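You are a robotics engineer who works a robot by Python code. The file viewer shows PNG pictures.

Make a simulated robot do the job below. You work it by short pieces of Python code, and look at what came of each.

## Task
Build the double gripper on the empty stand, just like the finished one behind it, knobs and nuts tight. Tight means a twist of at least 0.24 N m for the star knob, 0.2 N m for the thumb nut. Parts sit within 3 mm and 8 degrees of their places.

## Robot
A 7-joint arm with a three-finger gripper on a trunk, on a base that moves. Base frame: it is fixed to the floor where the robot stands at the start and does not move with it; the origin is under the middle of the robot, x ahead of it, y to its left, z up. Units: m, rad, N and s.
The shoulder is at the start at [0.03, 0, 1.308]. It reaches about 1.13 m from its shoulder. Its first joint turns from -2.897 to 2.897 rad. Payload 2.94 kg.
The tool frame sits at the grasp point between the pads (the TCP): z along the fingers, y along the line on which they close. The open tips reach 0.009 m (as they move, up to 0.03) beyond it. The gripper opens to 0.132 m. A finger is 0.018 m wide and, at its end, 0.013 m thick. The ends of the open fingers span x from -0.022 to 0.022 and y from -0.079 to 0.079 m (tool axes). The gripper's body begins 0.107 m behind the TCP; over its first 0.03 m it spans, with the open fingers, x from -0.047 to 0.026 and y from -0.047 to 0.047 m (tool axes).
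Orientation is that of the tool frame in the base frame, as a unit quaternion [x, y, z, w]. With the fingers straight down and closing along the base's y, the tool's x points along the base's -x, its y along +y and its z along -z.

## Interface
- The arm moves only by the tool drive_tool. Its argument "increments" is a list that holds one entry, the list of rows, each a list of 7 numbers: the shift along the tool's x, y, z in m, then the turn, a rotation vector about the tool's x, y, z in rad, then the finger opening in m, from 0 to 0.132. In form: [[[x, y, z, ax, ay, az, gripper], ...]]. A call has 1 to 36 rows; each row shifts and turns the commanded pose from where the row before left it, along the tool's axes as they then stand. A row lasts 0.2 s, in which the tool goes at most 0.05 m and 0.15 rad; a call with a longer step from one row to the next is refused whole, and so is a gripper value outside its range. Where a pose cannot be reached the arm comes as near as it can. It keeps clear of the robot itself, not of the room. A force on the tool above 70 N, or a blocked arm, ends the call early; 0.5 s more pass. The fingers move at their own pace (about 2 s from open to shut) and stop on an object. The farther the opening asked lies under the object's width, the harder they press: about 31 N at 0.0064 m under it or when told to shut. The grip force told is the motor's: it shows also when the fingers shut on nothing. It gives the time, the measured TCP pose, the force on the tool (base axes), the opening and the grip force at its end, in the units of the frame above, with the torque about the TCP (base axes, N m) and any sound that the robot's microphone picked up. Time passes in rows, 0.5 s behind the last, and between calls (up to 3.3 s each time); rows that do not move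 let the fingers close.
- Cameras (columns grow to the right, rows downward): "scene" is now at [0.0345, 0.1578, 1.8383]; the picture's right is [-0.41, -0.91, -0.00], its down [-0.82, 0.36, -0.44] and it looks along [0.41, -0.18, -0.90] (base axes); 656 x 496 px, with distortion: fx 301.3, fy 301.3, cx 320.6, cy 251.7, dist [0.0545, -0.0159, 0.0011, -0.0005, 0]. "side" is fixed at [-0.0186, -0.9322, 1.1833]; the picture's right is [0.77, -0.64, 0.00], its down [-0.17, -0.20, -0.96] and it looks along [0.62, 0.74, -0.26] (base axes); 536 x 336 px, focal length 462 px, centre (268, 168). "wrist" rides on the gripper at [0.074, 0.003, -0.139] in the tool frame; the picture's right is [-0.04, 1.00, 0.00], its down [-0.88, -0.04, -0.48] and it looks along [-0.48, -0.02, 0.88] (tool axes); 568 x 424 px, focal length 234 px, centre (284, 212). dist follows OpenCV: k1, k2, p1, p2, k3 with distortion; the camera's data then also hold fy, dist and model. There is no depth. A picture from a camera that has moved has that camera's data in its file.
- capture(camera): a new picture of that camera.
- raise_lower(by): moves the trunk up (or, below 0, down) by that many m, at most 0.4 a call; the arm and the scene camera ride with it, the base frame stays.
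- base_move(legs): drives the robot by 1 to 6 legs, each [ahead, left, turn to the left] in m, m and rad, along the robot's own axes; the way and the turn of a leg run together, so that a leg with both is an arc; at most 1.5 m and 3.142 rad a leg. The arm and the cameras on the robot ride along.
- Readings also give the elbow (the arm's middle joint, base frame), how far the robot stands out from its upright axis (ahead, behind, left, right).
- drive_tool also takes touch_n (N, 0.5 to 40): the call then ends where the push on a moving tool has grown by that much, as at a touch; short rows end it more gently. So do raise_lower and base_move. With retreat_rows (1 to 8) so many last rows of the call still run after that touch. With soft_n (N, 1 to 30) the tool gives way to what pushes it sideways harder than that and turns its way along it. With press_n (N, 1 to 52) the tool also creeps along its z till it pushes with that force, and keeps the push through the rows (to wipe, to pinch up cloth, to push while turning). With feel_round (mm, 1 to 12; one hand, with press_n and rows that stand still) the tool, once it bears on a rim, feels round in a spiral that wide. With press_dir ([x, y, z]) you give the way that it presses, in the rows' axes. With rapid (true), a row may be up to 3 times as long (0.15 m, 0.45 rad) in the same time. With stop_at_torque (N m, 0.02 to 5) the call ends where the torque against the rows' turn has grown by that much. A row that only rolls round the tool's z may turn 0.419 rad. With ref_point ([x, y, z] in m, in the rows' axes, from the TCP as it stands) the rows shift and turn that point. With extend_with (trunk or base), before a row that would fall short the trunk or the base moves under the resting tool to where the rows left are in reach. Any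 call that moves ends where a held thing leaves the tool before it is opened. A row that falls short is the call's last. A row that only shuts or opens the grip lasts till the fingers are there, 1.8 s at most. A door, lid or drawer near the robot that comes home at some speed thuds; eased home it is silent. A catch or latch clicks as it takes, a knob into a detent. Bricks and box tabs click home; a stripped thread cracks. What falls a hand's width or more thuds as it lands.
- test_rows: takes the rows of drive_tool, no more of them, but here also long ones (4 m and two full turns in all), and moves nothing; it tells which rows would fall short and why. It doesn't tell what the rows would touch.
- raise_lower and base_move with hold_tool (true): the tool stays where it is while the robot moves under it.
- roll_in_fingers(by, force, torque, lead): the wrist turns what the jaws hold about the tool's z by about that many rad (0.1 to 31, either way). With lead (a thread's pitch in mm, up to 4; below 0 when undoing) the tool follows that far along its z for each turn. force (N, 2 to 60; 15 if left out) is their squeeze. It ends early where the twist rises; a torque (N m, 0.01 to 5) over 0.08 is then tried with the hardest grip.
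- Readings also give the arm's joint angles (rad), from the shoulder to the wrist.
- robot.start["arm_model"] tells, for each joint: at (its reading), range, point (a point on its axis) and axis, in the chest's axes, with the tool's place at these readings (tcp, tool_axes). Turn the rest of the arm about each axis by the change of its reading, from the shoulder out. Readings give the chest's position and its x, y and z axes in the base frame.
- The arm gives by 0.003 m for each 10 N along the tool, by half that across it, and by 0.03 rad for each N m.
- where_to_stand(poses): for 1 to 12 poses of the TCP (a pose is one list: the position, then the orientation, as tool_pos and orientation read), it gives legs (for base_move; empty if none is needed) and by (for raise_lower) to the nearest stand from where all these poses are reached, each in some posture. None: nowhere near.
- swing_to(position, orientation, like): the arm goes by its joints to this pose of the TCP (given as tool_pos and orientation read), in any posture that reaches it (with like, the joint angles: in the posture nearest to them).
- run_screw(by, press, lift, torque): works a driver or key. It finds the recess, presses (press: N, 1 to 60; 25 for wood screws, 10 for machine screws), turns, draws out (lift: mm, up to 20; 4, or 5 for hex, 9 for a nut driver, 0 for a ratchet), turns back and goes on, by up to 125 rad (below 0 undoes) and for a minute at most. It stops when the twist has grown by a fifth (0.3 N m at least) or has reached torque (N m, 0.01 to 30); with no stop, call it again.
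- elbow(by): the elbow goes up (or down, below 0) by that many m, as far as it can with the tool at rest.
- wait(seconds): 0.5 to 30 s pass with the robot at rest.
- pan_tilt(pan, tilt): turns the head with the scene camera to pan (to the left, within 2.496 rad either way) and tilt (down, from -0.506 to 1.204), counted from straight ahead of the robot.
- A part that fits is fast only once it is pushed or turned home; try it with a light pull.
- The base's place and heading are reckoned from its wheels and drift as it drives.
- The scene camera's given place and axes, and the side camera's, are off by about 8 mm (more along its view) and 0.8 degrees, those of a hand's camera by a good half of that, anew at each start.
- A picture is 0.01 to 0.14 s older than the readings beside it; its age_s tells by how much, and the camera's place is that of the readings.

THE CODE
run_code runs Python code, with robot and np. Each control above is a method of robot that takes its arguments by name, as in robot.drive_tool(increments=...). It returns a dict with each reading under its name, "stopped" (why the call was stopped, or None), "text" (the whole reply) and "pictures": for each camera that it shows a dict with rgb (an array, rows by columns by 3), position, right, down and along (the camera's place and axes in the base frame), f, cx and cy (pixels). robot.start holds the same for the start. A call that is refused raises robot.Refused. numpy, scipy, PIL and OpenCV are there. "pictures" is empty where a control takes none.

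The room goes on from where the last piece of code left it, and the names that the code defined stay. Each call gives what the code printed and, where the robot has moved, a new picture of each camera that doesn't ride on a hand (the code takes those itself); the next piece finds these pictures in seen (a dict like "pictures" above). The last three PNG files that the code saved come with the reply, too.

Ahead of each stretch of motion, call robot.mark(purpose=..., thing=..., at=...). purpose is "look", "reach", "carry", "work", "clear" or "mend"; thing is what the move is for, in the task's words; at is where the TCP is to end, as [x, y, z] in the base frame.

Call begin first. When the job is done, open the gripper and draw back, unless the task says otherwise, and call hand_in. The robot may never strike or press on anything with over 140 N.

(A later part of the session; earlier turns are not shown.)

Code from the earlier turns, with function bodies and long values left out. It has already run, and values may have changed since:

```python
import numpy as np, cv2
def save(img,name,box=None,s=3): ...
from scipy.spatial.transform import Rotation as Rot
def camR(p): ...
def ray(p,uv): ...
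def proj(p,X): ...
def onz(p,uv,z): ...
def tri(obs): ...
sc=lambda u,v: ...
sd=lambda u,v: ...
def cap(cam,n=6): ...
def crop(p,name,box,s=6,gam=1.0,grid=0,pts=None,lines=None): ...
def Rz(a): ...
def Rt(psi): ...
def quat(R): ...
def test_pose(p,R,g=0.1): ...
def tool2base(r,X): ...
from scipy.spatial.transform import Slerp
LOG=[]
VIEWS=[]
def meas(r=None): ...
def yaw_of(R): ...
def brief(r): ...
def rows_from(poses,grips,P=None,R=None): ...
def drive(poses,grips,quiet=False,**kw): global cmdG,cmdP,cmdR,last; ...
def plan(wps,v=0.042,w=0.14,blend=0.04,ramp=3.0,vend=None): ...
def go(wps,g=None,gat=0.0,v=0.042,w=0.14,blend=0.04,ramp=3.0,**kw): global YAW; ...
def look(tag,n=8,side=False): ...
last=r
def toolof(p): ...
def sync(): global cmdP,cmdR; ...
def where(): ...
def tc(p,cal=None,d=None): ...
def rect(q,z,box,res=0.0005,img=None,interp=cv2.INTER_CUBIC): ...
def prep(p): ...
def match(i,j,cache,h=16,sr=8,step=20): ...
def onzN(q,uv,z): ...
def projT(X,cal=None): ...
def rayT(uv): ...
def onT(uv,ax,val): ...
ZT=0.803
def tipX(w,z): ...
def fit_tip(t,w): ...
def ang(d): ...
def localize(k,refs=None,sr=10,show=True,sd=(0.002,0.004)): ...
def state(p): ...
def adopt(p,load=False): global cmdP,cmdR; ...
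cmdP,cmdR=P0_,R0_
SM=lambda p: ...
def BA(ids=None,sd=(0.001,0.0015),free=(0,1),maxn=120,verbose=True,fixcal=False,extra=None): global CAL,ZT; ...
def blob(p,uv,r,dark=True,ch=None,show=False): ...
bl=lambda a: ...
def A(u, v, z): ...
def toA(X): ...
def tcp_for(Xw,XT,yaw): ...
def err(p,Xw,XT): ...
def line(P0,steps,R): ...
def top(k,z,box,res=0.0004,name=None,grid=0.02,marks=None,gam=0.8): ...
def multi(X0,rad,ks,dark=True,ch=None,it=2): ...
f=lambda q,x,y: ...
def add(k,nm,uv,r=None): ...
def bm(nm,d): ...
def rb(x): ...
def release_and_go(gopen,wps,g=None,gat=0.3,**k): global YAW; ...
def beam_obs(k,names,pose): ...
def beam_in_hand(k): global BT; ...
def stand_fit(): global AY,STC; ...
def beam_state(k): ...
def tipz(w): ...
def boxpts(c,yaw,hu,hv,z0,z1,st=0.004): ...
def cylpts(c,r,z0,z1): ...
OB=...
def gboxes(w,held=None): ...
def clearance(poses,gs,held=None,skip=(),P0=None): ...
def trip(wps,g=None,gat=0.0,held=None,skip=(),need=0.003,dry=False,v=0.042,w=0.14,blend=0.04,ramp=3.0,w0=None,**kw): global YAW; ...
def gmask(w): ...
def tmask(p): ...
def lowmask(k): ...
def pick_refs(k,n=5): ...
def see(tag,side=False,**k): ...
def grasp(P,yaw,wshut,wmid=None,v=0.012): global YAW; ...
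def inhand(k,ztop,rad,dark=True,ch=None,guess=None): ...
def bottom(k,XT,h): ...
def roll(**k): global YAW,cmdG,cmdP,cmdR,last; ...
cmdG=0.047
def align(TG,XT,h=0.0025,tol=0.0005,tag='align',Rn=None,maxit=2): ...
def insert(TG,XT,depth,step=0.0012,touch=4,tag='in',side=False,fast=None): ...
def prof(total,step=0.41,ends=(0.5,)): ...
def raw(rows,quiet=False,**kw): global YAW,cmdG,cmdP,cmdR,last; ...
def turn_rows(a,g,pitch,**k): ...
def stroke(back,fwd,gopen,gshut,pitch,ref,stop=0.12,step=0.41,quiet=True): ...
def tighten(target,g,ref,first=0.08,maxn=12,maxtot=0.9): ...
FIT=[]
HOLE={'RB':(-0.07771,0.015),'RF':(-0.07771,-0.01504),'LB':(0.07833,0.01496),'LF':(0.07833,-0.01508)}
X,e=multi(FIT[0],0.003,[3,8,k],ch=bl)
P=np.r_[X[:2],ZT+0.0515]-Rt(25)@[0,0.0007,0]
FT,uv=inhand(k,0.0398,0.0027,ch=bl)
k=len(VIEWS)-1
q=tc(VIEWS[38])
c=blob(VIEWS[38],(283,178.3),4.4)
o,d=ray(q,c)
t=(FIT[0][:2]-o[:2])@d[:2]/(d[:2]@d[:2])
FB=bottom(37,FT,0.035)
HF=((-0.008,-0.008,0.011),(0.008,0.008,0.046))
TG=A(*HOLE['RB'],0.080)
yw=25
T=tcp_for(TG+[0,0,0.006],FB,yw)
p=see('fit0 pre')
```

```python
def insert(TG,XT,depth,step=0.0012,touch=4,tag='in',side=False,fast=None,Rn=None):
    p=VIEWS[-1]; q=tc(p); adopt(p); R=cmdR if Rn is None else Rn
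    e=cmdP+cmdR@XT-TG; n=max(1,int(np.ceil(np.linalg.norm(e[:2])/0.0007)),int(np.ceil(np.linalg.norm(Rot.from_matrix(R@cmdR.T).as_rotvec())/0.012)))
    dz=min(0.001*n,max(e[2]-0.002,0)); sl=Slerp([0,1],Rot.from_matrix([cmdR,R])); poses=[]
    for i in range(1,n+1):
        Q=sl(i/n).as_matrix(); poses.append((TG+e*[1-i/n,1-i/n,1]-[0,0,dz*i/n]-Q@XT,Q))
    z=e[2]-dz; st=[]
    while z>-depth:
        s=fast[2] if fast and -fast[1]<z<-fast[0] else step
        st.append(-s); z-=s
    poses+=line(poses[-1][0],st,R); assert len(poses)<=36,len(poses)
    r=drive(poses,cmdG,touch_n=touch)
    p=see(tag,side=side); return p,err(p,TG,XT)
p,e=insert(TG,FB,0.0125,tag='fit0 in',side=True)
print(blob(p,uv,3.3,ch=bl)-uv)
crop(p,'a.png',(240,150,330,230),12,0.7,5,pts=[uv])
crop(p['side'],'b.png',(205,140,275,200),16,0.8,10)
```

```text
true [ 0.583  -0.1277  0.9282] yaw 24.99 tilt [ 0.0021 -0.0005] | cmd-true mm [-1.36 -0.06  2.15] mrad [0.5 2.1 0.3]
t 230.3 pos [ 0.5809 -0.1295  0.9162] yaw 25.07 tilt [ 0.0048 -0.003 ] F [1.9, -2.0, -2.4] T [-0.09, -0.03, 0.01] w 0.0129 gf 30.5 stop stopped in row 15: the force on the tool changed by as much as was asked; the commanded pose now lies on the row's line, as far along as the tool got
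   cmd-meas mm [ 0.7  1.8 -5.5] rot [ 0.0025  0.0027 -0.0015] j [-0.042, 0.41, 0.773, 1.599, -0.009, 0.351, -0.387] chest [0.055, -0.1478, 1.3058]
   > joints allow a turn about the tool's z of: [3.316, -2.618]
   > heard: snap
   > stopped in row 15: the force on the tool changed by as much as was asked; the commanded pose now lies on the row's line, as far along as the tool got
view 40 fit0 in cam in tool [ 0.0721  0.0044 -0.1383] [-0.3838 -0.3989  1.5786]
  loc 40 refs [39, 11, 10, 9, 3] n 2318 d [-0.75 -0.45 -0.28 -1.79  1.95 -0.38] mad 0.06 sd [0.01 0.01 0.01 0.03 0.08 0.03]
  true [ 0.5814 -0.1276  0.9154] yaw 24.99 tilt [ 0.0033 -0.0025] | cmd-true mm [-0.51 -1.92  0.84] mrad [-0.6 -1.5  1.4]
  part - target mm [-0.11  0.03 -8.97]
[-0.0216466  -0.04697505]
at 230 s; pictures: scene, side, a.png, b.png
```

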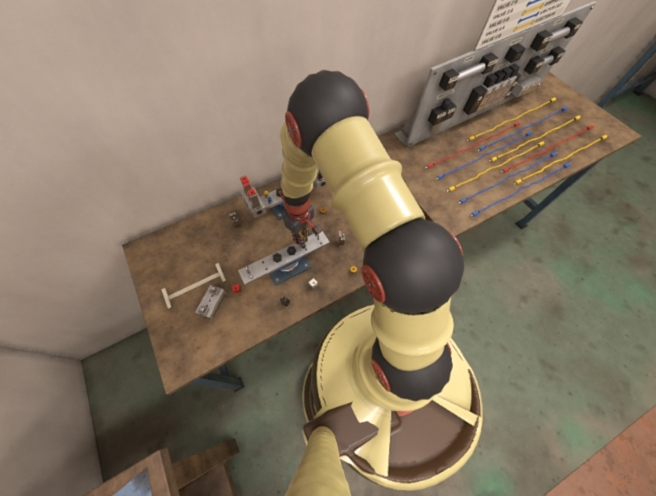

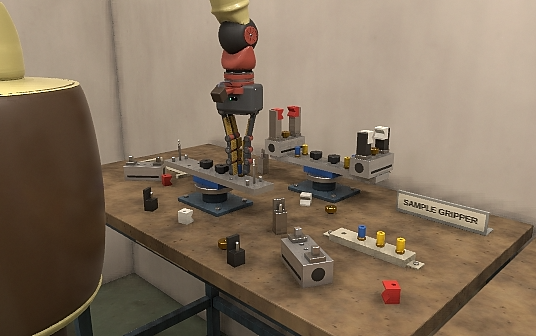

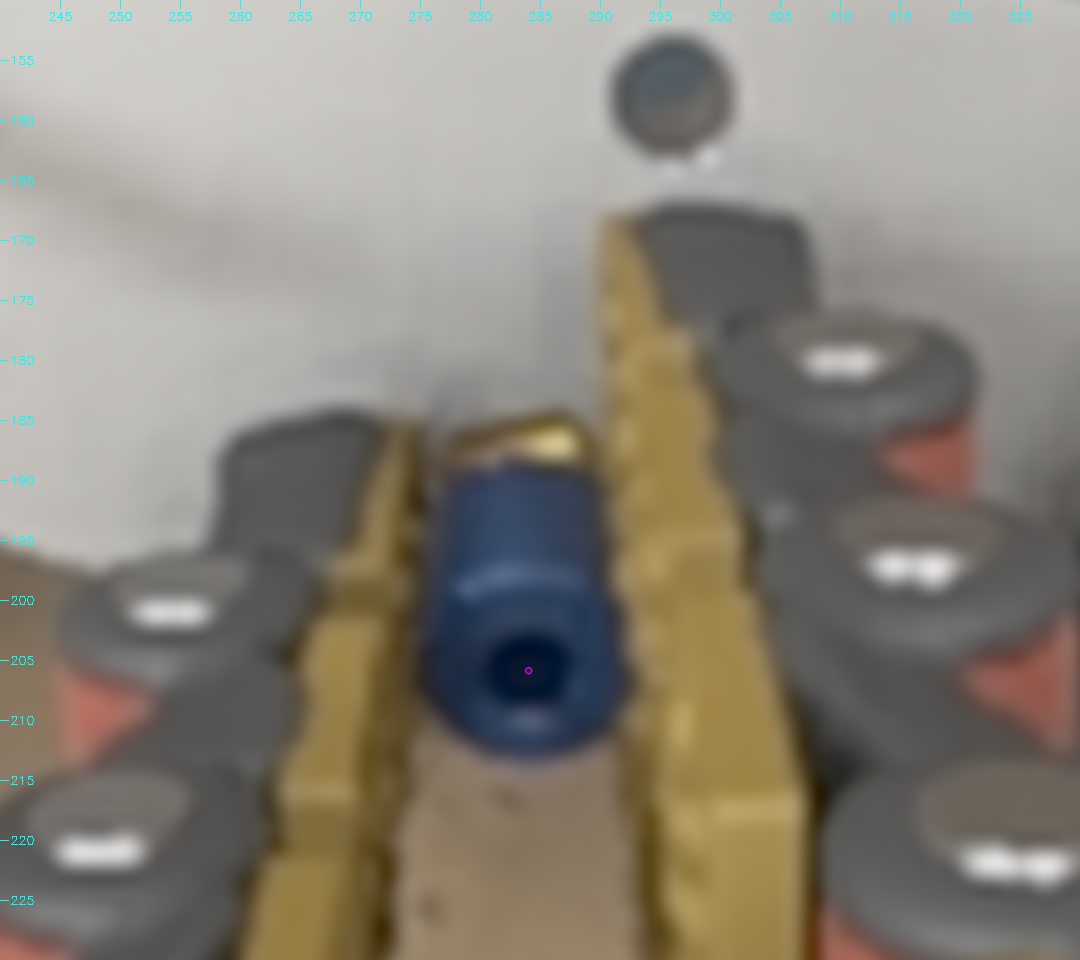

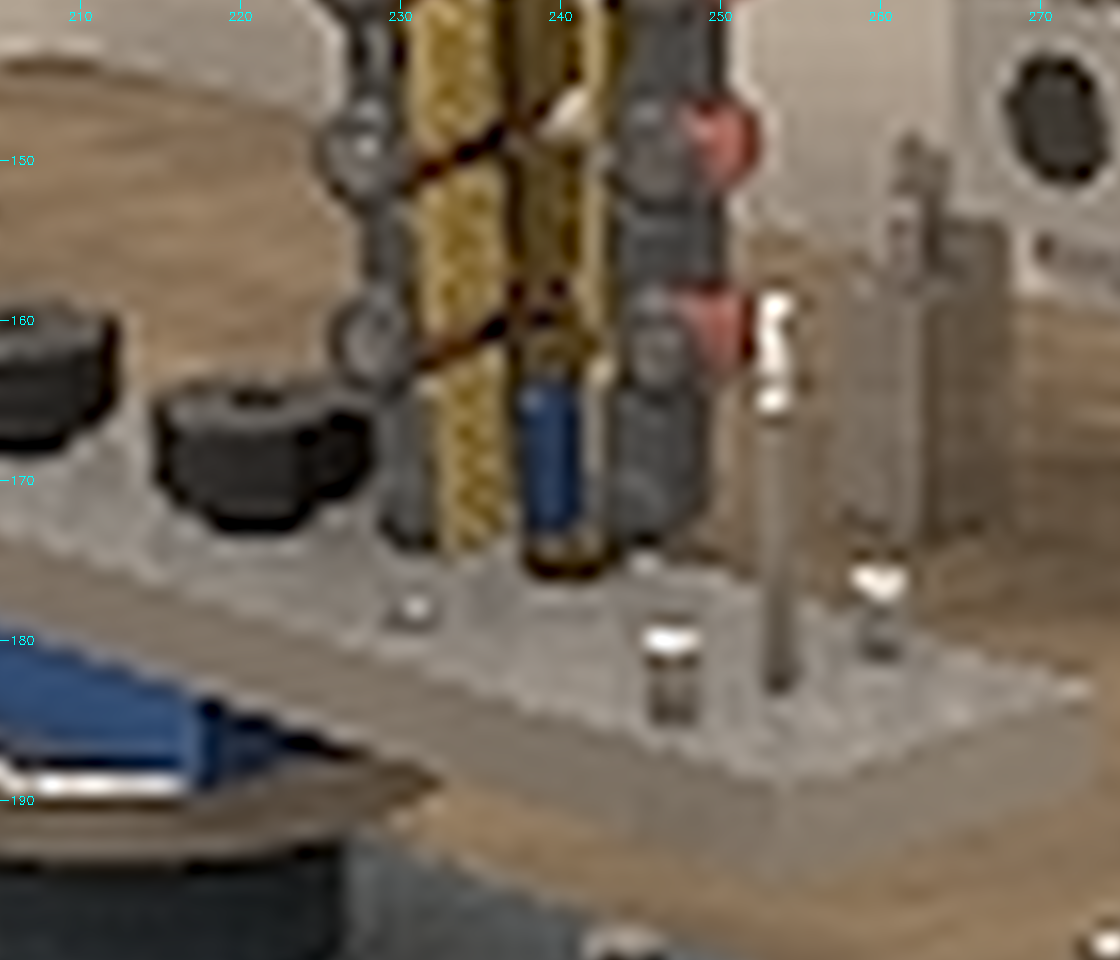

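```python
def meanF(r):
    for l in r['text'].split('\n'):
        if l.startswith('mean force'): return np.array(eval(l.split(':')[1]))
def pull(d=None,target=-3.5):
    d=float(np.clip((last['wrist_force'][2]-target)*0.0003,0.0003,0.004)) if d is None else d
    r=drive(line(cmdP,[d/2,d/2,0,0,0],cmdR),cmdG,quiet=True); F=meanF(r); print('  pull %.1f mm'%(d*1e3),F,[l for l in r['text'].split('\n') if 'heard' in l],r['stopped']); return F
robot.mark(purpose='work',thing='blue fitting',at=cmdP.tolist())
F=pull()
assert F[2]<-2
def to_fit(i,gopen=0.027,via=None):
    K=np.array([FIT[i][0],FIT[i][1],ZT+0.052])
    robot.mark(purpose='clear',thing='fitting',at=(cmdP+[0,0,0.05]).tolist())
    drive([(cmdP,cmdR)],0.023,quiet=True)
    robot.mark(purpose='reach',thing=('blue' if i<2 else 'yellow')+' fitting',at=K.tolist())
    trip([(cmdP+[0,0,0.06],25),via or ([0.635,-0.22,0.985],25),(K+[0,0.02,0.09],25),(K+[0,0,0.027],25)],g=gopen,gat=0.3,blend=0.04,need=0.002)
    p=see('over fit%d'%i); q=tc(p); c=blob(p,proj(q,FIT[i])[0],3.0,ch=bl if i<2 else None); X=onz(q,c,ZT+0.0398); print('  fitting',X.round(4),((X-FIT[i])*1e3).round(2))
    crop(p,'a.png',(180,110,390,270),5,0.8,10,pts=[c]); return X
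adopt(VIEWS[-1],True); OB['fRB']=cylpts(A(*HOLE['RB'],0),0.0065,0.08,0.106)
X=to_fit(2)
```

```text
pull 0.3 mm [ 1.64 -2.01 -1.13] [] None
Traceback (most recent call last):
  File "code60", line 10, in <module>
    assert F[2]<-2
           ^^^^^^^
AssertionError
at 231 s; pictures: scene, side
```

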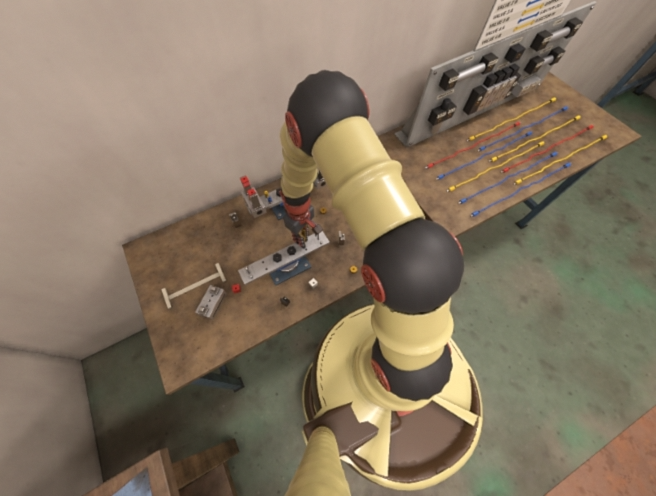

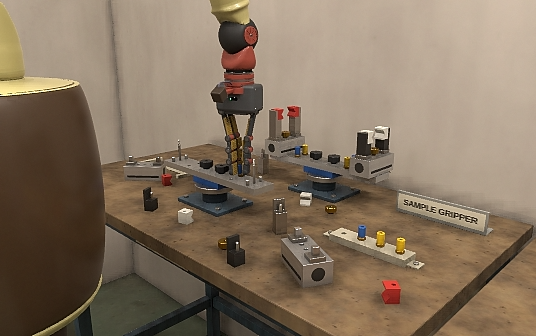

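```python
F=pull(0.0011)
p=see('fit0 pulled'); e=err(p,TG,FB); print(blob(p,uv,3.3,ch=bl)-uv)
```

```text
pull 1.1 mm [ 2.01 -1.83 -1.29] [] None
view 41 fit0 pulled cam in tool [ 0.0721  0.0044 -0.1383] [-0.3839 -0.3986  1.5786]
  loc 41 refs [40, 39, 11, 10, 3] n 2546 d [-0.71 -0.49 -0.27 -1.78  1.95 -0.41] mad 0.05 sd [0.01 0.01 0.01 0.03 0.07 0.03]
  true [ 0.5814 -0.1276  0.9154] yaw 24.99 tilt [ 0.0031 -0.0023] | cmd-true mm [-0.52 -1.91  2.27] mrad [-0.7 -1.7  1.4]
  part - target mm [-0.11  0.03 -8.98]
[ 0.02973444 -0.04414263]
at 232 s; pictures: scene, side
```

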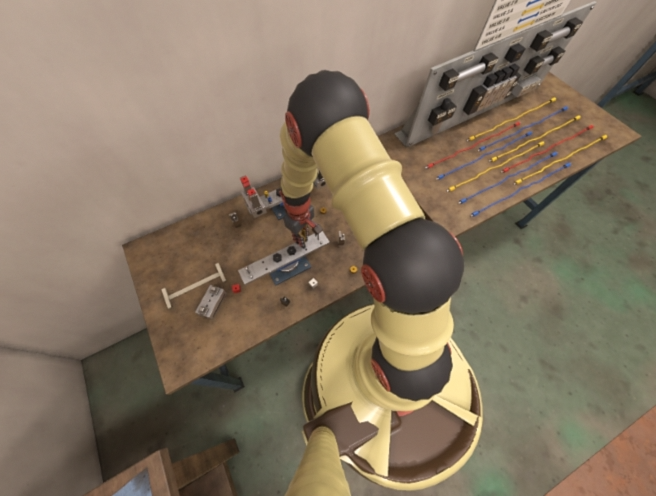

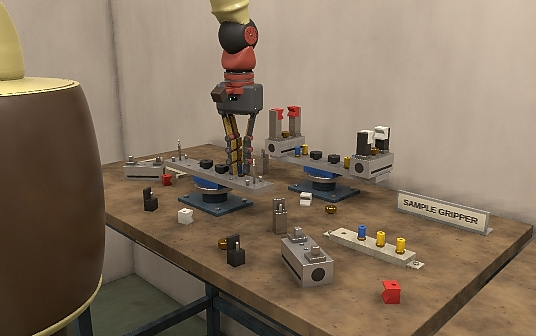

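```python
F=pull(0.0015)
p=see('fit0 pulled2'); e=err(p,TG,FB); print(blob(p,uv,3.3,ch=bl)-uv)
```

```text
pull 1.5 mm [ 0.39 -0.75  0.3 ] ['heard: pop'] None
view 42 fit0 pulled2 cam in tool [ 0.0742  0.0043 -0.14  ] [-0.3807 -0.4001  1.5802]
  loc 42 refs [40, 41, 39, 11, 10] n 3167 d [-0.34  0.41  0.13  0.03  0.96  0.11] mad 0.05 sd [0.01 0.01 0.01 0.03 0.06 0.02]
  true [ 0.5812 -0.1273  0.9187] yaw 25.01 tilt [ 0.0016 -0.0017] | cmd-true mm [-0.25 -2.22  0.47] mrad [-1.3 -3.1  1. ]
  part - target mm [-0.44  0.37 -5.68]
[-0.03889613 -0.07729355]
at 234 s; pictures: scene, side
```

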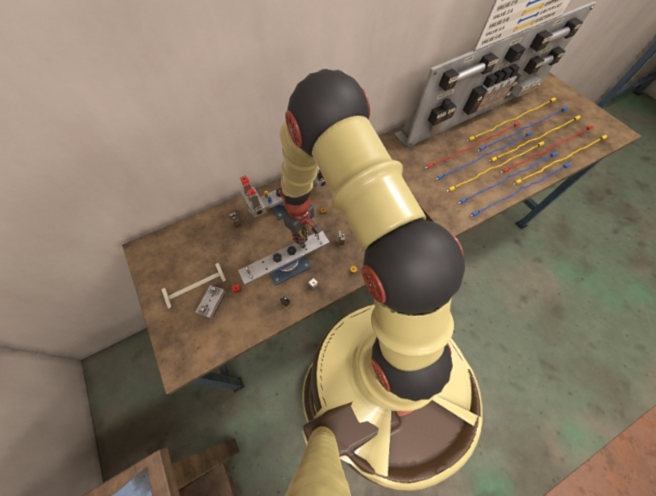

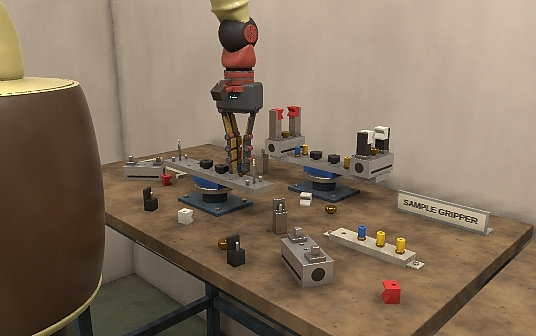

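```python
robot.mark(purpose='mend',thing='blue fitting',at=(cmdP-[0,0,0.003]).tolist())
adopt(VIEWS[-1])
drive(line(cmdP,[0.002,0.003,0.003],cmdR),cmdG,quiet=True)
p=see('fit0 clear'); err(p,TG,FB)
p,e=insert(TG,FB,0.016,touch=14,tag='fit0 in2')
print(blob(p,uv,3.3,ch=bl)-uv)
```

```text
true [ 0.5812 -0.1273  0.9187] yaw 25.01 tilt [ 0.0016 -0.0017] | cmd-true mm [-0.25 -2.22  0.47] mrad [-1.3 -3.1  1. ]
view 43 fit0 clear cam in tool [ 0.0724  0.0052 -0.1399] [-0.3824 -0.3979  1.5773]
  loc 43 refs [39, 42, 40, 11, 41] n 3448 d [ 0.62 -0.91  0.17 -0.69 -2.    0.49] mad 0.05 sd [0.01 0.01 0.01 0.03 0.06 0.02]
  true [ 0.5816 -0.1271  0.9276] yaw 25.00 tilt [ 0.0037 -0.001 ] | cmd-true mm [-0.45 -0.15 -0.92] mrad [-0.7  2.1  0.1]
  part - target mm [0.11 0.55 3.24]
  true [ 0.5816 -0.1271  0.9276] yaw 25.00 tilt [ 0.0037 -0.001 ] | cmd-true mm [-0.45 -0.15 -0.92] mrad [-0.7  2.1  0.1]
t 238.2 pos [ 0.5804 -0.1288  0.9151] yaw 25.07 tilt [ 0.0024 -0.0015] F [2.3, -1.7, 2.8] T [-0.04, -0.04, 0.04] w 0.0129 gf 31.2 stop stopped in row 16: the force on the tool changed by as much as was asked; the commanded pose now lies on the row's line, as far along as the tool got
   cmd-meas mm [ 1.1  1.1 -7.7] rot [ 0.0005 -0.0014 -0.0011] j [-0.042, 0.412, 0.773, 1.597, -0.007, 0.353, -0.391] chest [0.0558, -0.148, 1.3071]
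   > joints allow a turn about the tool's z of: [3.316, -2.618]
   > heard: snap
   > stopped in row 16: the force on the tool changed by as much as was asked; the commanded pose now lies on the row's line, as far along as the tool got
view 44 fit0 in2 cam in tool [ 0.0722  0.0043 -0.1386] [-0.3815 -0.4015  1.5767]
  loc 44 refs [40, 41, 42, 43, 39] n 3632 d [-0.39 -0.62  0.52  0.32  0.88 -0.58] mad 0.04 sd [0.01 0.01 0.01 0.03 0.05 0.02]
  true [ 0.5814 -0.1276  0.9154] yaw 25.03 tilt [ 0.0036 -0.0019] | cmd-true mm [-1.03 -1.21 -0.27] mrad [0.4 1.2 0.6]
  part - target mm [-0.07  0.05 -8.97]
[ 0.07001307 -0.13464475]
at 238 s; pictures: scene, side
```

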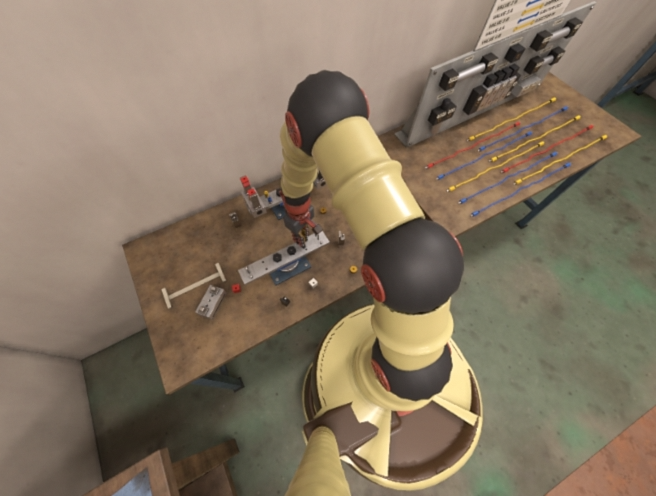

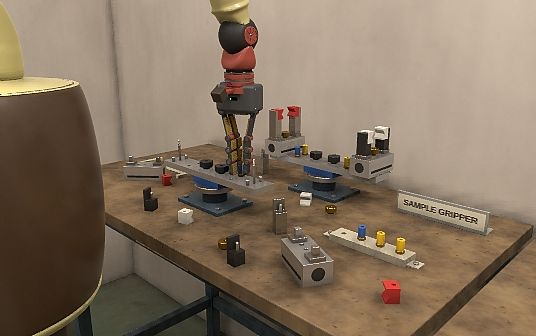

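```python
robot.mark(purpose='work',thing='blue fitting',at=cmdP.tolist())
tot=0
for d in (0.0012,0.0006,0.0005,0.0005,0.0004,0.0004):
    F=pull(d); tot+=d
    if F[2]<-2.2 or 'pop' in last['text']: break
print(tot)
p=see('fit0 pulled3'); e=err(p,TG,FB)
```

```text
pull 1.2 mm [ 4.26 -3.37 -3.59] [] None
0.0012
view 45 fit0 pulled3 cam in tool [ 0.0719  0.004  -0.1388] [-0.3812 -0.398   1.5776]
  loc 45 refs [41, 40, 44, 42, 43] n 3660 d [-0.4  -0.58  0.55  0.35  1.01 -0.6 ] mad 0.04 sd [0.01 0.01 0.01 0.03 0.05 0.02]
  true [ 0.5814 -0.1276  0.9154] yaw 25.03 tilt [ 0.0047 -0.002 ] | cmd-true mm [-0.99 -1.22  0.93] mrad [0.5 2.3 0.6]
  part - target mm [-0.06  0.06 -8.96]
at 239 s; pictures: scene, side
```

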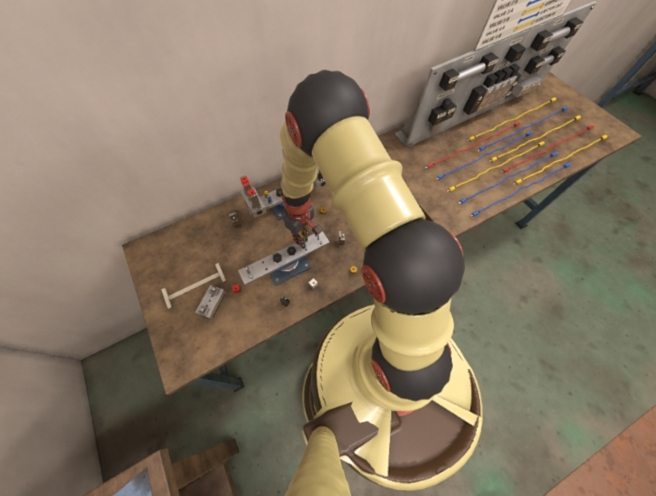

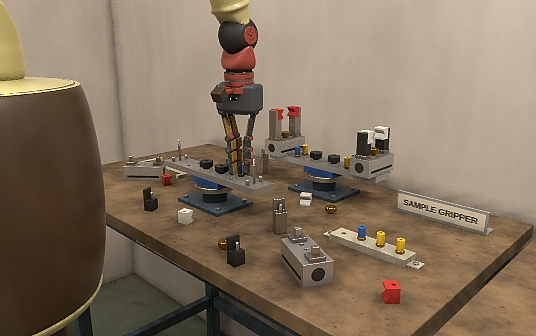

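```python
def to_fit(i,gopen=0.027,via=None):
    K=np.array([FIT[i][0],FIT[i][1],ZT+0.052])
    robot.mark(purpose='clear',thing='fitting',at=(cmdP+[0,0,0.05]).tolist())
    drive([(cmdP,cmdR)],0.023,quiet=True)
    robot.mark(purpose='reach',thing=('blue' if i<2 else 'yellow')+' fitting',at=K.tolist())
    trip([(cmdP+[0,0,0.065],25)]+(via or [([0.635,-0.22,0.985],25)])+[(K+[0,0.02,0.09],25),(K+[0,0,0.027],25)],g=gopen,gat=0.3,blend=0.035,need=0.002)
    p=see('over fit%d'%i); q=tc(p); c=blob(p,proj(q,FIT[i])[0],3.0,ch=bl if i<2 else None); X=onz(q,c,ZT+0.0398); print('  fitting',X.round(4),((X-FIT[i])*1e3).round(2))
    crop(p,'a.png',(180,110,390,270),5,0.8,10,pts=[c]); return X
adopt(VIEWS[-1],True); OB['fRB']=cylpts(A(*HOLE['RB'],0),0.0065,0.08,0.106)
X=to_fit(2)
```

```text
true [ 0.5814 -0.1276  0.9154] yaw 25.03 tilt [ 0.0047 -0.002 ] | cmd-true mm [-0.99 -1.22  0.93] mrad [0.5 2.3 0.6]
  rows 14 clear [('fRB', np.float64(4.6), 0), ('fit1', np.float64(9.1), 13), ('fit3', np.float64(9.7), 13), ('beam', np.float64(10.3), 0), ('fit2', np.float64(10.4), 13)]
t 245.0 pos [ 0.6413 -0.465   0.8773] yaw 25.07 tilt [0.0039 0.0009] F [0.8, 0.4, -0.3] T [-0.01, 0.0, 0.0] w 0.027 gf 0.0 stop None
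   cmd-meas mm [ 0.2 -0.3 -0.1] rot [-0.0009  0.0039 -0.0012] j [0.513, 0.759, 0.606, 1.206, 0.003, 0.562, -0.956] chest [0.0557, -0.1514, 1.3072]
   > joints allow a turn about the tool's z of: [3.84, -1.92]
view 46 over fit2 cam in tool [ 0.073   0.0029 -0.1397] [-0.3806 -0.3979  1.5768]
  loc 46 refs [38, 36, 37, 3, 2] n 1805 d [ 0.31 -0.4  -0.52 -0.04 -1.59 -0.59] mad 0.08 sd [0.02 0.01 0.01 0.06 0.14 0.05]
  true [ 0.6424 -0.465   0.8774] yaw 25.08 tilt [0.0044 0.0004] | cmd-true mm [-0.82 -0.3  -0.22] mrad [-0.4  4.4 -1.3]
  fitting [ 0.6415 -0.4651  0.838 ] [-0.08  0.22 -0.09]
at 245 s; pictures: scene, side, a.png
```

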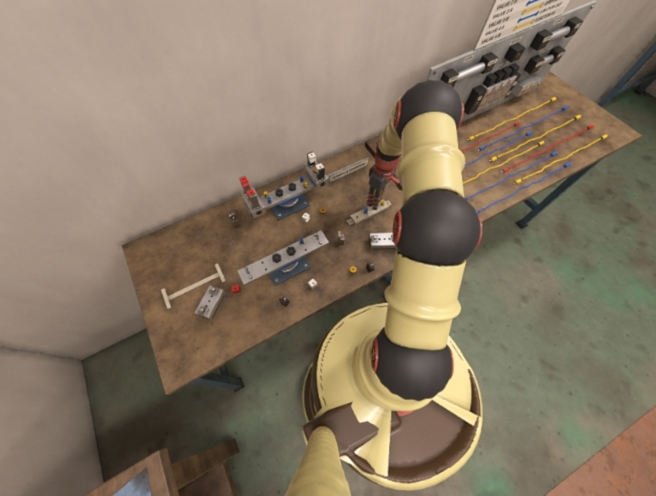

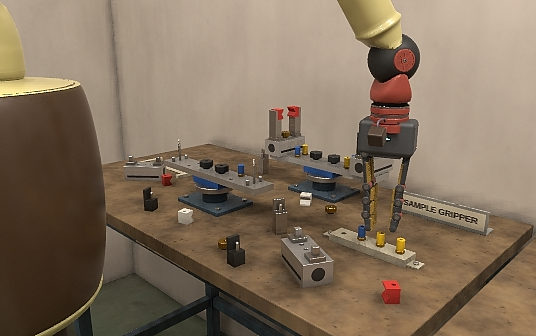

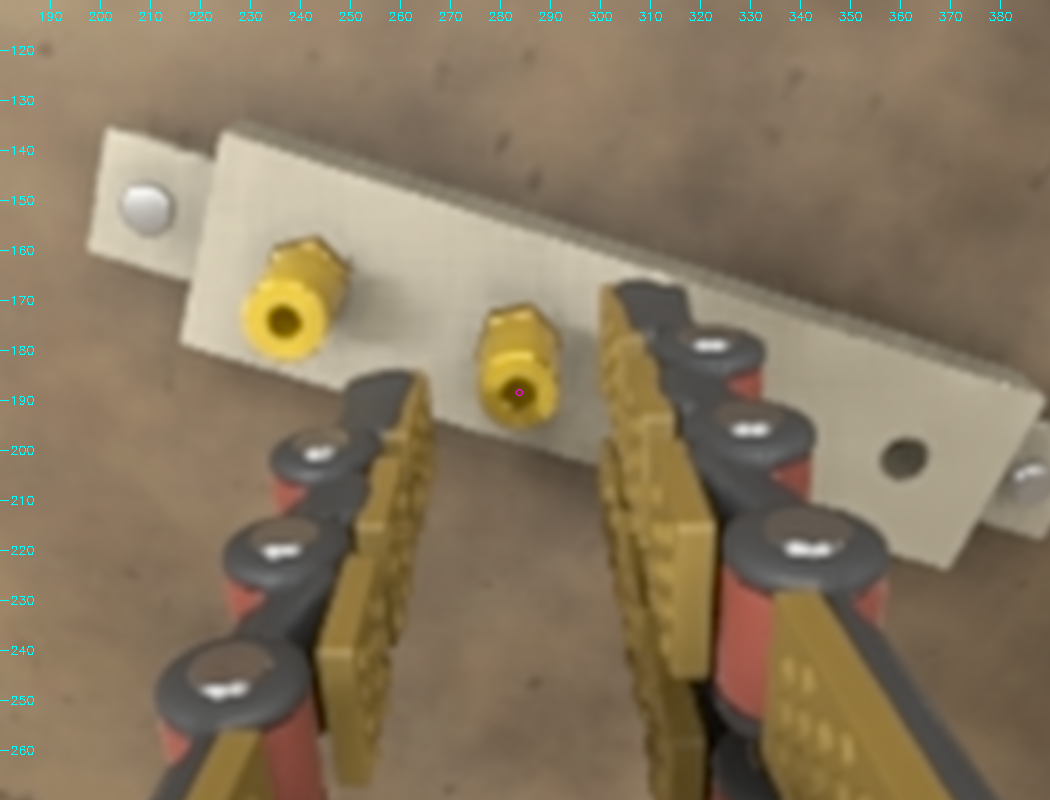

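```python
def upright(yaw,keep=0.004):
    """hand at this yaw; a tilt of a few mrad is left as it is"""
    t=Rot.from_matrix(cmdR@Rt(yaw_of(cmdR)).T).as_rotvec(); n=np.linalg.norm(t)
    return Rot.from_rotvec(t*min(1,keep/max(n,1e-9))).as_matrix()@Rt(yaw)
def pick_fit(i,X,hole,via):
    global TG,FB,uv
    ch=bl if i<2 else None; name=('blue' if i<2 else 'yellow')+' fitting'
    adopt(VIEWS[-1]); R=upright(25)
    grasp(np.r_[X[:2],ZT+0.0515]-R@[0,0.0005,0],R,0.0,v=0.008)
    p=see('fit%d gripped'%i); k=len(VIEWS)-1
    FT,uv=inhand(k,0.0398,0.0027,ch=ch); FB=bottom(k,FT,0.035)
    assert 0.011<last['gripper_width']<0.015 and np.linalg.norm(FT[:2])<0.003
    adopt(p,True); del OB['fit%d'%i]
    TG=A(*HOLE[hole],0.080); T=tcp_for(TG+[0,0,0.0065],FB,25)
    robot.mark(purpose='carry',thing=name,at=(T-[0,0,0.0155]).tolist())
    trip([(cmdP+[0,0,0.05],cmdR),(cmdP+[0,0.03,0.125],25)]+[(T+np.array(v),25) for v in via]+[(T+[0,0,0.04],25),(T,25)],held=HF,blend=0.03,skip=('strip',),ramp=4.0)
    p=see('fit%d pre'%i); e=err(p,TG,FB); print('  slip px',(blob(p,uv,3.3,ch=ch)-uv).round(2))
    crop(p,'a.png',(240,150,330,230),10,0.7,5,pts=[uv,proj(tc(p),TG)[0]])
pick_fit(2,X,'LB',[(0.06,-0.2,0.055)])
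```

```text
true [ 0.6424 -0.465   0.8774] yaw 25.08 tilt [0.0044 0.0004] | cmd-true mm [-0.82 -0.3  -0.22] mrad [-0.4  4.4 -1.3]
t 247.3 pos [ 0.6401 -0.4667  0.8486] yaw 25.18 tilt [0.002  0.0004] F [1.3, 0.5, -0.1] T [0.0, 0.01, 0.0] w 0.0127 gf 30.9 stop None
   cmd-meas mm [1.6 1.1 1.1] rot [-0.0001 -0.002  -0.0032] j [0.517, 0.812, 0.611, 1.175, 0.005, 0.538, -0.958] chest [0.0558, -0.1515, 1.3072]
   > joints allow a turn about the tool's z of: [3.84, -1.92]
view 47 fit2 gripped cam in tool [ 0.0736  0.0038 -0.1396] [-0.381  -0.3994  1.5801]
  loc 47 refs [46, 38, 36, 37, 3] n 1621 d [ 0.8   0.32 -0.16  1.47 -0.72  0.64] mad 0.07 sd [0.01 0.01 0.01 0.06 0.15 0.06]
  true [ 0.641  -0.4656  0.8491] yaw 25.06 tilt [0.0024 0.0021] | cmd-true mm [0.72 0.04 0.6 ] mrad [-1.7 -1.6 -1. ]
   blob [284.3  205.08   3.51   0.1   -0.04] mad 0.09
  in hand mm [-0.6   0.66 11.11] uv [284.3  205.08]
  true [ 0.641  -0.4656  0.8491] yaw 25.06 tilt [0.0024 0.0021] | cmd-true mm [0.72 0.04 0.6 ] mrad [-1.7 -1.6 -1. ]
  rows 19 clear [('fit1', np.float64(6.2), 0), ('fit3', np.float64(6.5), 0), ('beam', np.float64(7.0), 18), ('knobL', np.float64(15.8), 18), ('bstudR', np.float64(30.0), 10)]
t 252.3 pos [0.5717 0.0269 0.9284] yaw 25.18 tilt [ 0.0004 -0.002 ] F [0.6, 0.3, 0.3] T [0.0, -0.02, 0.01] w 0.0127 gf 31.0 stop None
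   cmd-meas mm [-2.6  1.1  2.4] rot [ 0.002   0.0004 -0.0032] j [-0.342, 0.421, 0.744, 1.564, -0.003, 0.408, -0.094] chest [0.0555, -0.1457, 1.3057]
   > joints allow a turn about the tool's z of: [2.967, -2.793]
view 48 fit2 pre cam in tool [ 0.0736  0.0036 -0.1391] [-0.3801 -0.4003  1.5792]
  loc 48 refs [11, 33, 23, 10, 21] n 785 d [-0.62 -0.07  0.07  1.97 -0.31 -0.34] mad 0.07 sd [0.05 0.04 0.02 0.25 0.35 0.08]
  true [0.5713 0.0272 0.9285] yaw 25.04 tilt [ 0.001 -0.001] | cmd-true mm [-2.23  0.8   2.24] mrad [ 1.   1.  -0.6]
  part - target mm [ 2.28 -0.84  4.26]
  slip px [ 0.02 -0.02]
at 252 s; pictures: scene, side, a.png
```

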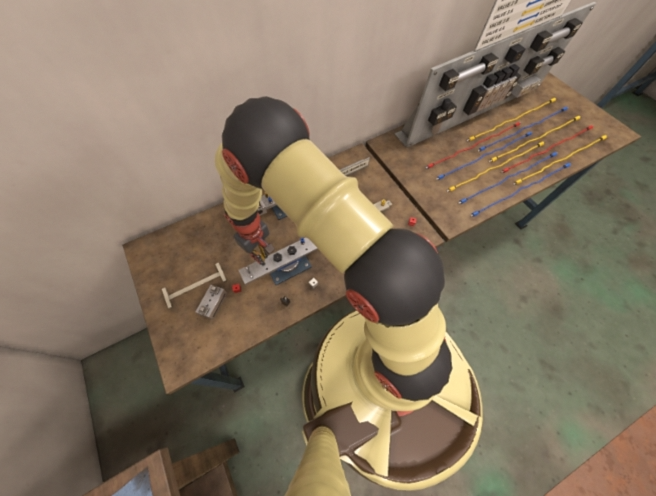

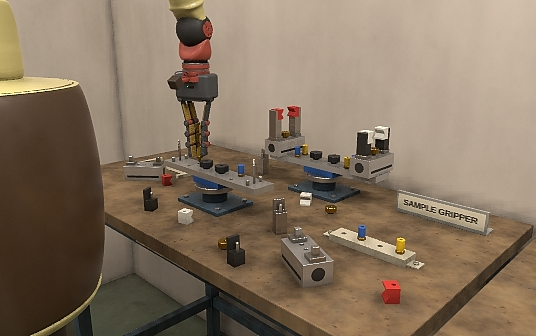

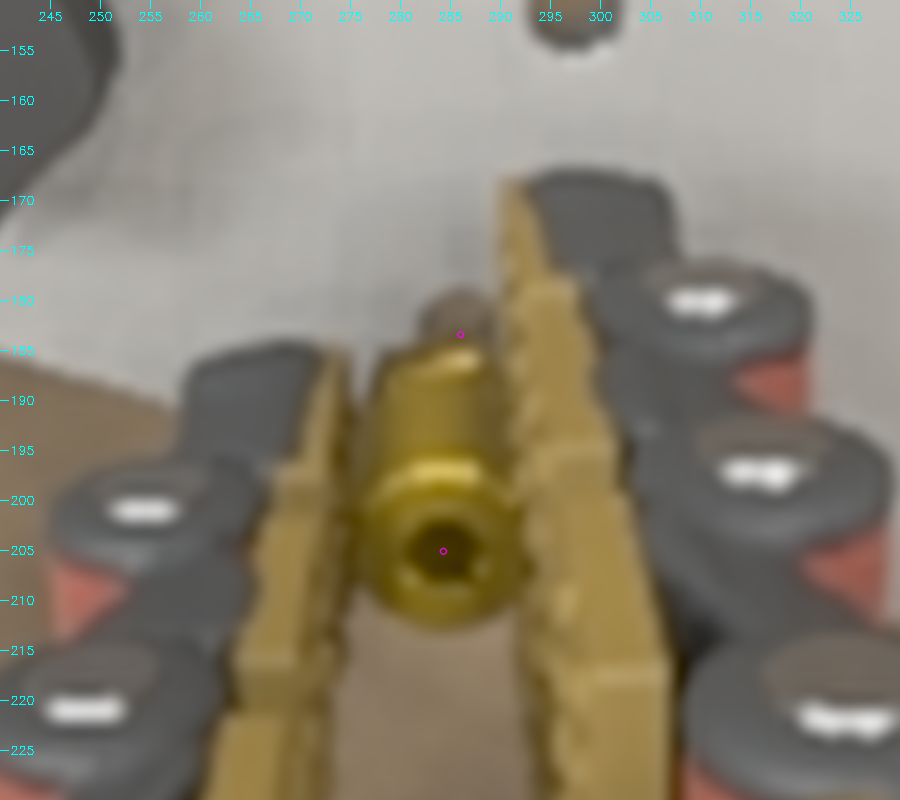

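```python
def align(TG,XT,h=0.002,tol=0.0012,tag='align',Rn=None,maxit=2):
    for it in range(maxit):
        p=VIEWS[-1]; q=tc(p); e=q['P']+q['R']@XT-TG
        da=0 if Rn is None else np.linalg.norm(Rot.from_matrix(Rn@q['R'].T).as_rotvec())
        if np.linalg.norm(e[:2])<tol and da<0.015: break
        adopt(p); R=cmdR if (Rn is None or da<0.008) else Rn
        n=max(2,int(np.ceil(np.linalg.norm(e[:2])/0.0008)),int(np.ceil(da/0.015))); dz=max(e[2]-h,0); sl=Slerp([0,1],Rot.from_matrix([cmdR,R])); poses=[]
        for i in range(1,n+1):
            Q=sl(i/n).as_matrix(); poses.append((TG+e*[1-i/n,1-i/n,1]-[0,0,dz*i/n]-Q@XT,Q))
        drive(poses,cmdG,quiet=True); p=see(tag); err(p,TG,XT)
def check_hold(lim=-1.5):
    F=np.array(last['wrist_force']); d=float(np.clip((F[2]+2.0)*0.00022,0.0004,0.002))
    for i in range(4):
        F=pull(d); d=0.0005
        if 'pop' in last['text']: print('POPPED'); return False
        if F[2]<lim: return True
    return None
def press_fit(name,seat=0.009,touch=12,extra=0.007,ch=None,rad=3.3):
    align(TG,FB,tag=name+' al')
    robot.mark(purpose='work',thing=name,at=(TG-[0,0,seat]-cmdR@FB).tolist())
    p,e=insert(TG,FB,seat+extra,touch=touch,tag=name+' in')
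    snap='snap' in last['text']; print('  snap',snap,'depth',round(-e[2]*1e3,2))
    if not snap or abs(-e[2]-seat)>0.0012: return False
    ok=check_hold(); p=see(name+' held'); e=err(p,TG,FB); print('  holds',ok); return ok
ok=press_fit('yellow fitting')
crop(VIEWS[-1],'a.png',(240,150,330,230),10,0.7,5,pts=[uv])
```

```text
true [0.5713 0.0272 0.9285] yaw 25.04 tilt [ 0.001 -0.001] | cmd-true mm [-2.23  0.8   2.24] mrad [ 1.   1.  -0.6]
view 49 yellow fitting al cam in tool [ 0.0725  0.0034 -0.1406] [-0.3826 -0.3984  1.5788]
  loc 49 refs [48, 10, 19, 27, 23] n 1092 d [-0.25 -0.09 -1.    0.7  -0.76 -1.24] mad 0.05 sd [0.04 0.03 0.02 0.14 0.22 0.06]
  true [0.5677 0.0298 0.9271] yaw 25.04 tilt [ 0.0012 -0.0017] | cmd-true mm [ 1.31 -1.69 -0.79] mrad [ 0.7  0.2 -0.1]
  part - target mm [-1.3   1.66  2.79]
  true [0.5677 0.0298 0.9271] yaw 25.04 tilt [ 0.0012 -0.0017] | cmd-true mm [ 1.31 -1.69 -0.79] mrad [ 0.7  0.2 -0.1]
view 50 yellow fitting al cam in tool [ 0.0738  0.0026 -0.1404] [-0.3819 -0.3984  1.5788]
  loc 50 refs [49, 48, 10, 23, 27] n 1518 d [-0.02  0.7   0.01 -0.11 -0.91 -1.42] mad 0.05 sd [0.03 0.02 0.01 0.11 0.17 0.05]
  true [0.5682 0.0278 0.9275] yaw 25.03 tilt [ 0.0008 -0.0012] | cmd-true mm [ 0.76  0.28 -1.19] mrad [-0.5 -0.5  0.2]
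  part - target mm [-0.78 -0.25  3.19]
  true [0.5682 0.0278 0.9275] yaw 25.03 tilt [ 0.0008 -0.0012] | cmd-true mm [ 0.76  0.28 -1.19] mrad [-0.5 -0.5  0.2]
t 257.7 pos [0.5687 0.0273 0.9148] yaw 25.29 tilt [-0.0074 -0.0037] F [-5.5, 2.2, 3.2] T [0.07, 0.09, 0.05] w 0.0127 gf 30.6 stop stopped in row 15: the force on the tool changed by as much as was asked; the commanded pose now lies on the row's line, as far along as the tool got
   cmd-meas mm [ 0.3  0.8 -7.7] rot [ 0.0025 -0.0081 -0.0046] j [-0.342, 0.45, 0.75, 1.546, 0.007, 0.4, -0.108] chest [0.0525, -0.1453, 1.3058]
   > joints allow a turn about the tool's z of: [2.967, -2.793]
   > heard: snap
   > stopped in row 15: the force on the tool changed by as much as was asked; the commanded pose now lies on the row's line, as far along as the tool got
view 51 yellow fitting in cam in tool [ 0.0733  0.003  -0.1398] [-0.3837 -0.3959  1.5778]
  loc 51 refs [49, 50, 48, 23, 10] n 1723 d [-0.09 -0.05 -0.15  0.66 -2.07 -1.14] mad 0.05 sd [0.03 0.02 0.01 0.1  0.17 0.05]
  true [0.569  0.028  0.9154] yaw 25.25 tilt [-0.0072 -0.0002] | cmd-true mm [-0.3  -0.67 -0.6 ] mrad [-3.5  0.2  0.7]
  part - target mm [-0.39 -0.07 -8.88]
  snap True depth 8.88
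  pull 1.1 mm [-2.45  2.87  0.18] ['heard: pop'] None
POPPED
view 52 yellow fitting held cam in tool [ 0.0736  0.0054 -0.1385] [-0.3816 -0.4009  1.5777]
  loc 52 refs [51, 50, 49, 48, 23] n 2035 d [-0.2  -0.53  1.01 -0.14 -0.75 -0.34] mad 0.04 sd [0.02 0.02 0.01 0.09 0.15 0.04]
  true [0.5696 0.0274 0.9154] yaw 25.12 tilt [-0.0064  0.0018] | cmd-true mm [-0.88 -0.06  0.56] mrad [-5.5  1.   3.1]
  part - target mm [ 0.22 -0.59 -8.89]
  holds False
at 259 s; pictures: scene, side, a.png
```

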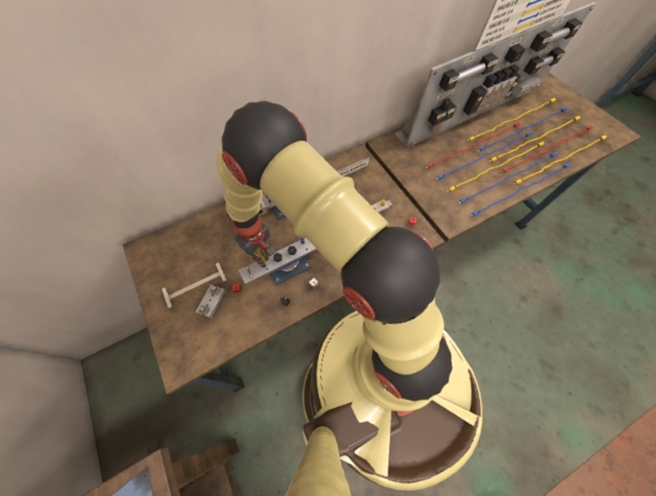

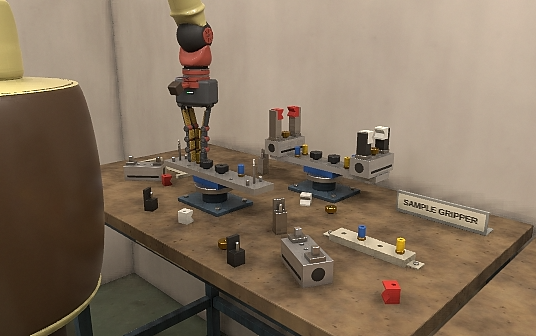

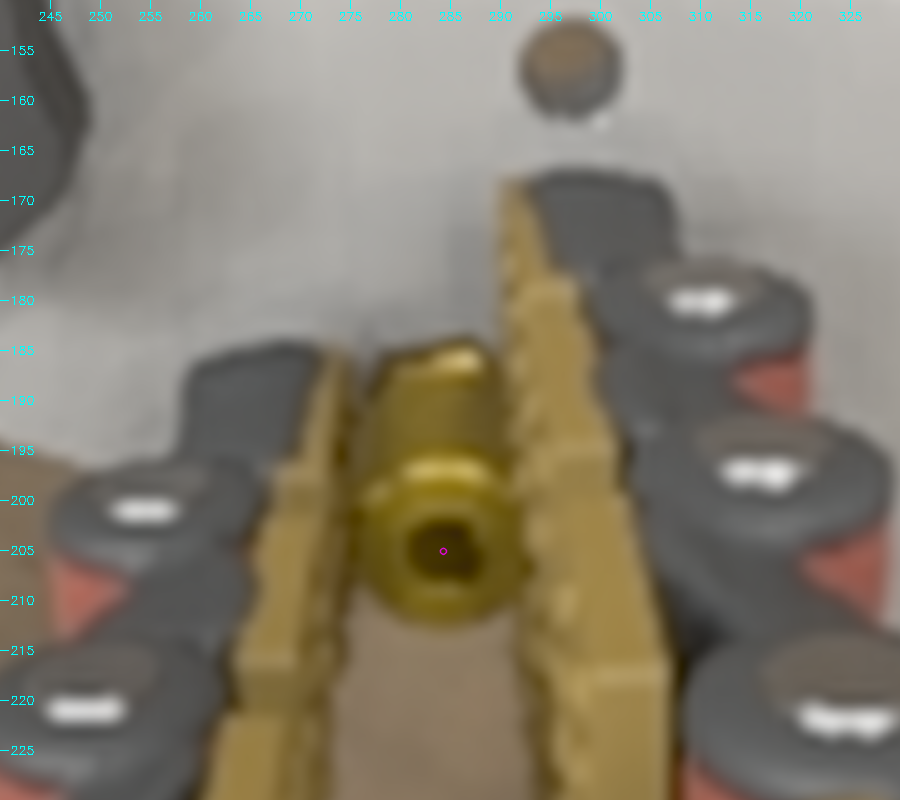

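```python
for L in LOG[-16:]:
    r=L['r']; print(r['t'],r['wrist_force'],r['wrist_torque'],[l for l in r['text'].split('\n') if 'heard' in l or 'mean' in l])
def insert(TG,XT,depth,step=0.0012,touch=4,tag='in',side=False,fast=None,Rn=None,gain=1.0,**kw):
    p=VIEWS[-1]; q=tc(p); adopt(p); R=cmdR if Rn is None else Rn
    e=cmdP+cmdR@XT-TG; n=max(1,int(np.ceil(np.linalg.norm(e[:2])/0.0007)),int(np.ceil(np.linalg.norm(Rot.from_matrix(R@cmdR.T).as_rotvec())/0.012)))
    dz=min(0.001*n,max(e[2]-0.002,0)); sl=Slerp([0,1],Rot.from_matrix([cmdR,R])); poses=[]
    if 'soft_n' in kw: dz=max(dz,0.001*n)
    for i in range(1,n+1):
        Q=sl(i/n).as_matrix(); poses.append((TG+e*[1-gain*i/n,1-gain*i/n,1]-[0,0,dz*i/n]-Q@XT,Q))
    z=e[2]-dz; st=[]
    while z>-depth:
        s=fast[2] if fast and -fast[1]<z<-fast[0] else step
        st.append(-s); z-=s
    poses+=line(poses[-1][0],st,R); assert len(poses)<=36,len(poses)
    r=drive(poses,cmdG,touch_n=touch,**kw)
    p=see(tag,side=side); return p,err(p,TG,XT)
robot.mark(purpose='mend',thing='yellow fitting',at=cmdP.tolist())
adopt(VIEWS[-1],True)
drive(line(cmdP,[[0,0,0.002],0.003,0.003,0.002,0.0012,0,0],cmdR),cmdG)
p=see('fit2 clear'); err(p,TG,FB); print(blob(p,uv,3.3)-uv)
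```

```text
226.8 [-0.2, 0.2, -0.7] [0.0, 0.0, -0.03] []
230.3 [1.9, -2.0, -2.4] [-0.09, -0.03, 0.01] ['heard: snap']
231.3 [1.8, -1.2, -1.6] [-0.04, -0.06, -0.04] ['mean force: [1.64, -2.01, -1.13]']
232.4 [1.0, -1.4, -1.6] [-0.04, 0.01, 0.0] ['mean force: [2.01, -1.83, -1.29]']
233.5 [0.0, -0.4, 0.3] [0.01, 0.0, -0.02] ['mean force: [0.39, -0.75, 0.3]', 'heard: pop']
234.4 [-0.4, -0.4, -0.7] [-0.01, -0.01, -0.02] []
238.2 [2.3, -1.7, 2.8] [-0.04, -0.04, 0.04] ['heard: snap']
239.2 [4.5, -3.2, -3.7] [-0.02, -0.06, -0.01] ['mean force: [4.26, -3.37, -3.59]']
241.1 [-1.5, -0.1, 0.8] [0.0, 0.0, -0.02] ['mean force: [1.36, -0.91, 0.79]']
245.0 [0.8, 0.4, -0.3] [-0.01, 0.0, 0.0] []
247.3 [1.3, 0.5, -0.1] [0.0, 0.01, 0.0] []
252.3 [0.6, 0.3, 0.3] [0.0, -0.02, 0.01] []
253.4 [-0.1, -0.5, -0.3] [0.03, -0.04, 0.03] []
254.1 [0.4, -0.1, 0.2] [-0.02, -0.01, 0.0] []
257.7 [-5.5, 2.2, 3.2] [0.07, 0.09, 0.05] ['heard: snap']
258.8 [-2.3, 2.9, 0.5] [0.06, 0.07, 0.0] ['mean force: [-2.45, 2.87, 0.18]', 'heard: pop']
  true [0.5696 0.0274 0.9154] yaw 25.12 tilt [-0.0064  0.0018] | cmd-true mm [-0.88 -0.06  0.56] mrad [-5.5  1.   3.1]
t 260.4 pos [0.57   0.0264 0.9264] yaw 25.18 tilt [-0.0059 -0.0013] F [-0.3, 0.1, -0.6] T [-0.01, -0.02, -0.02] w 0.0127 gf 31.3 stop None
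   cmd-meas mm [-0.1  0.5  0. ] rot [ 0.0013 -0.0016 -0.0011] j [-0.342, 0.424, 0.745, 1.564, 0.0, 0.41, -0.098] chest [0.0558, -0.1455, 1.307]
   > mean force: [-0.19, 0.12, -0.2]
   > joints allow a turn about the tool's z of: [2.967, -2.793]
view 53 fit2 clear cam in tool [ 0.0746  0.0052 -0.1396] [-0.3822 -0.4017  1.5777]
  loc 53 refs [50, 49, 48, 52, 51] n 2537 d [ 0.97 -0.43  0.22  0.3  -0.6   0.03] mad 0.04 sd [0.02 0.02 0.01 0.08 0.13 0.03]
  true [0.5699 0.0277 0.9273] yaw 25.13 tilt [-0.003 -0.001] | cmd-true mm [ 0.07 -0.76 -0.91] mrad [ 1.   1.3 -0.2]
  part - target mm [ 0.66 -0.39  3.07]
[ 0.23140659 -0.0555911 ]
at 260 s; pictures: scene, side
```

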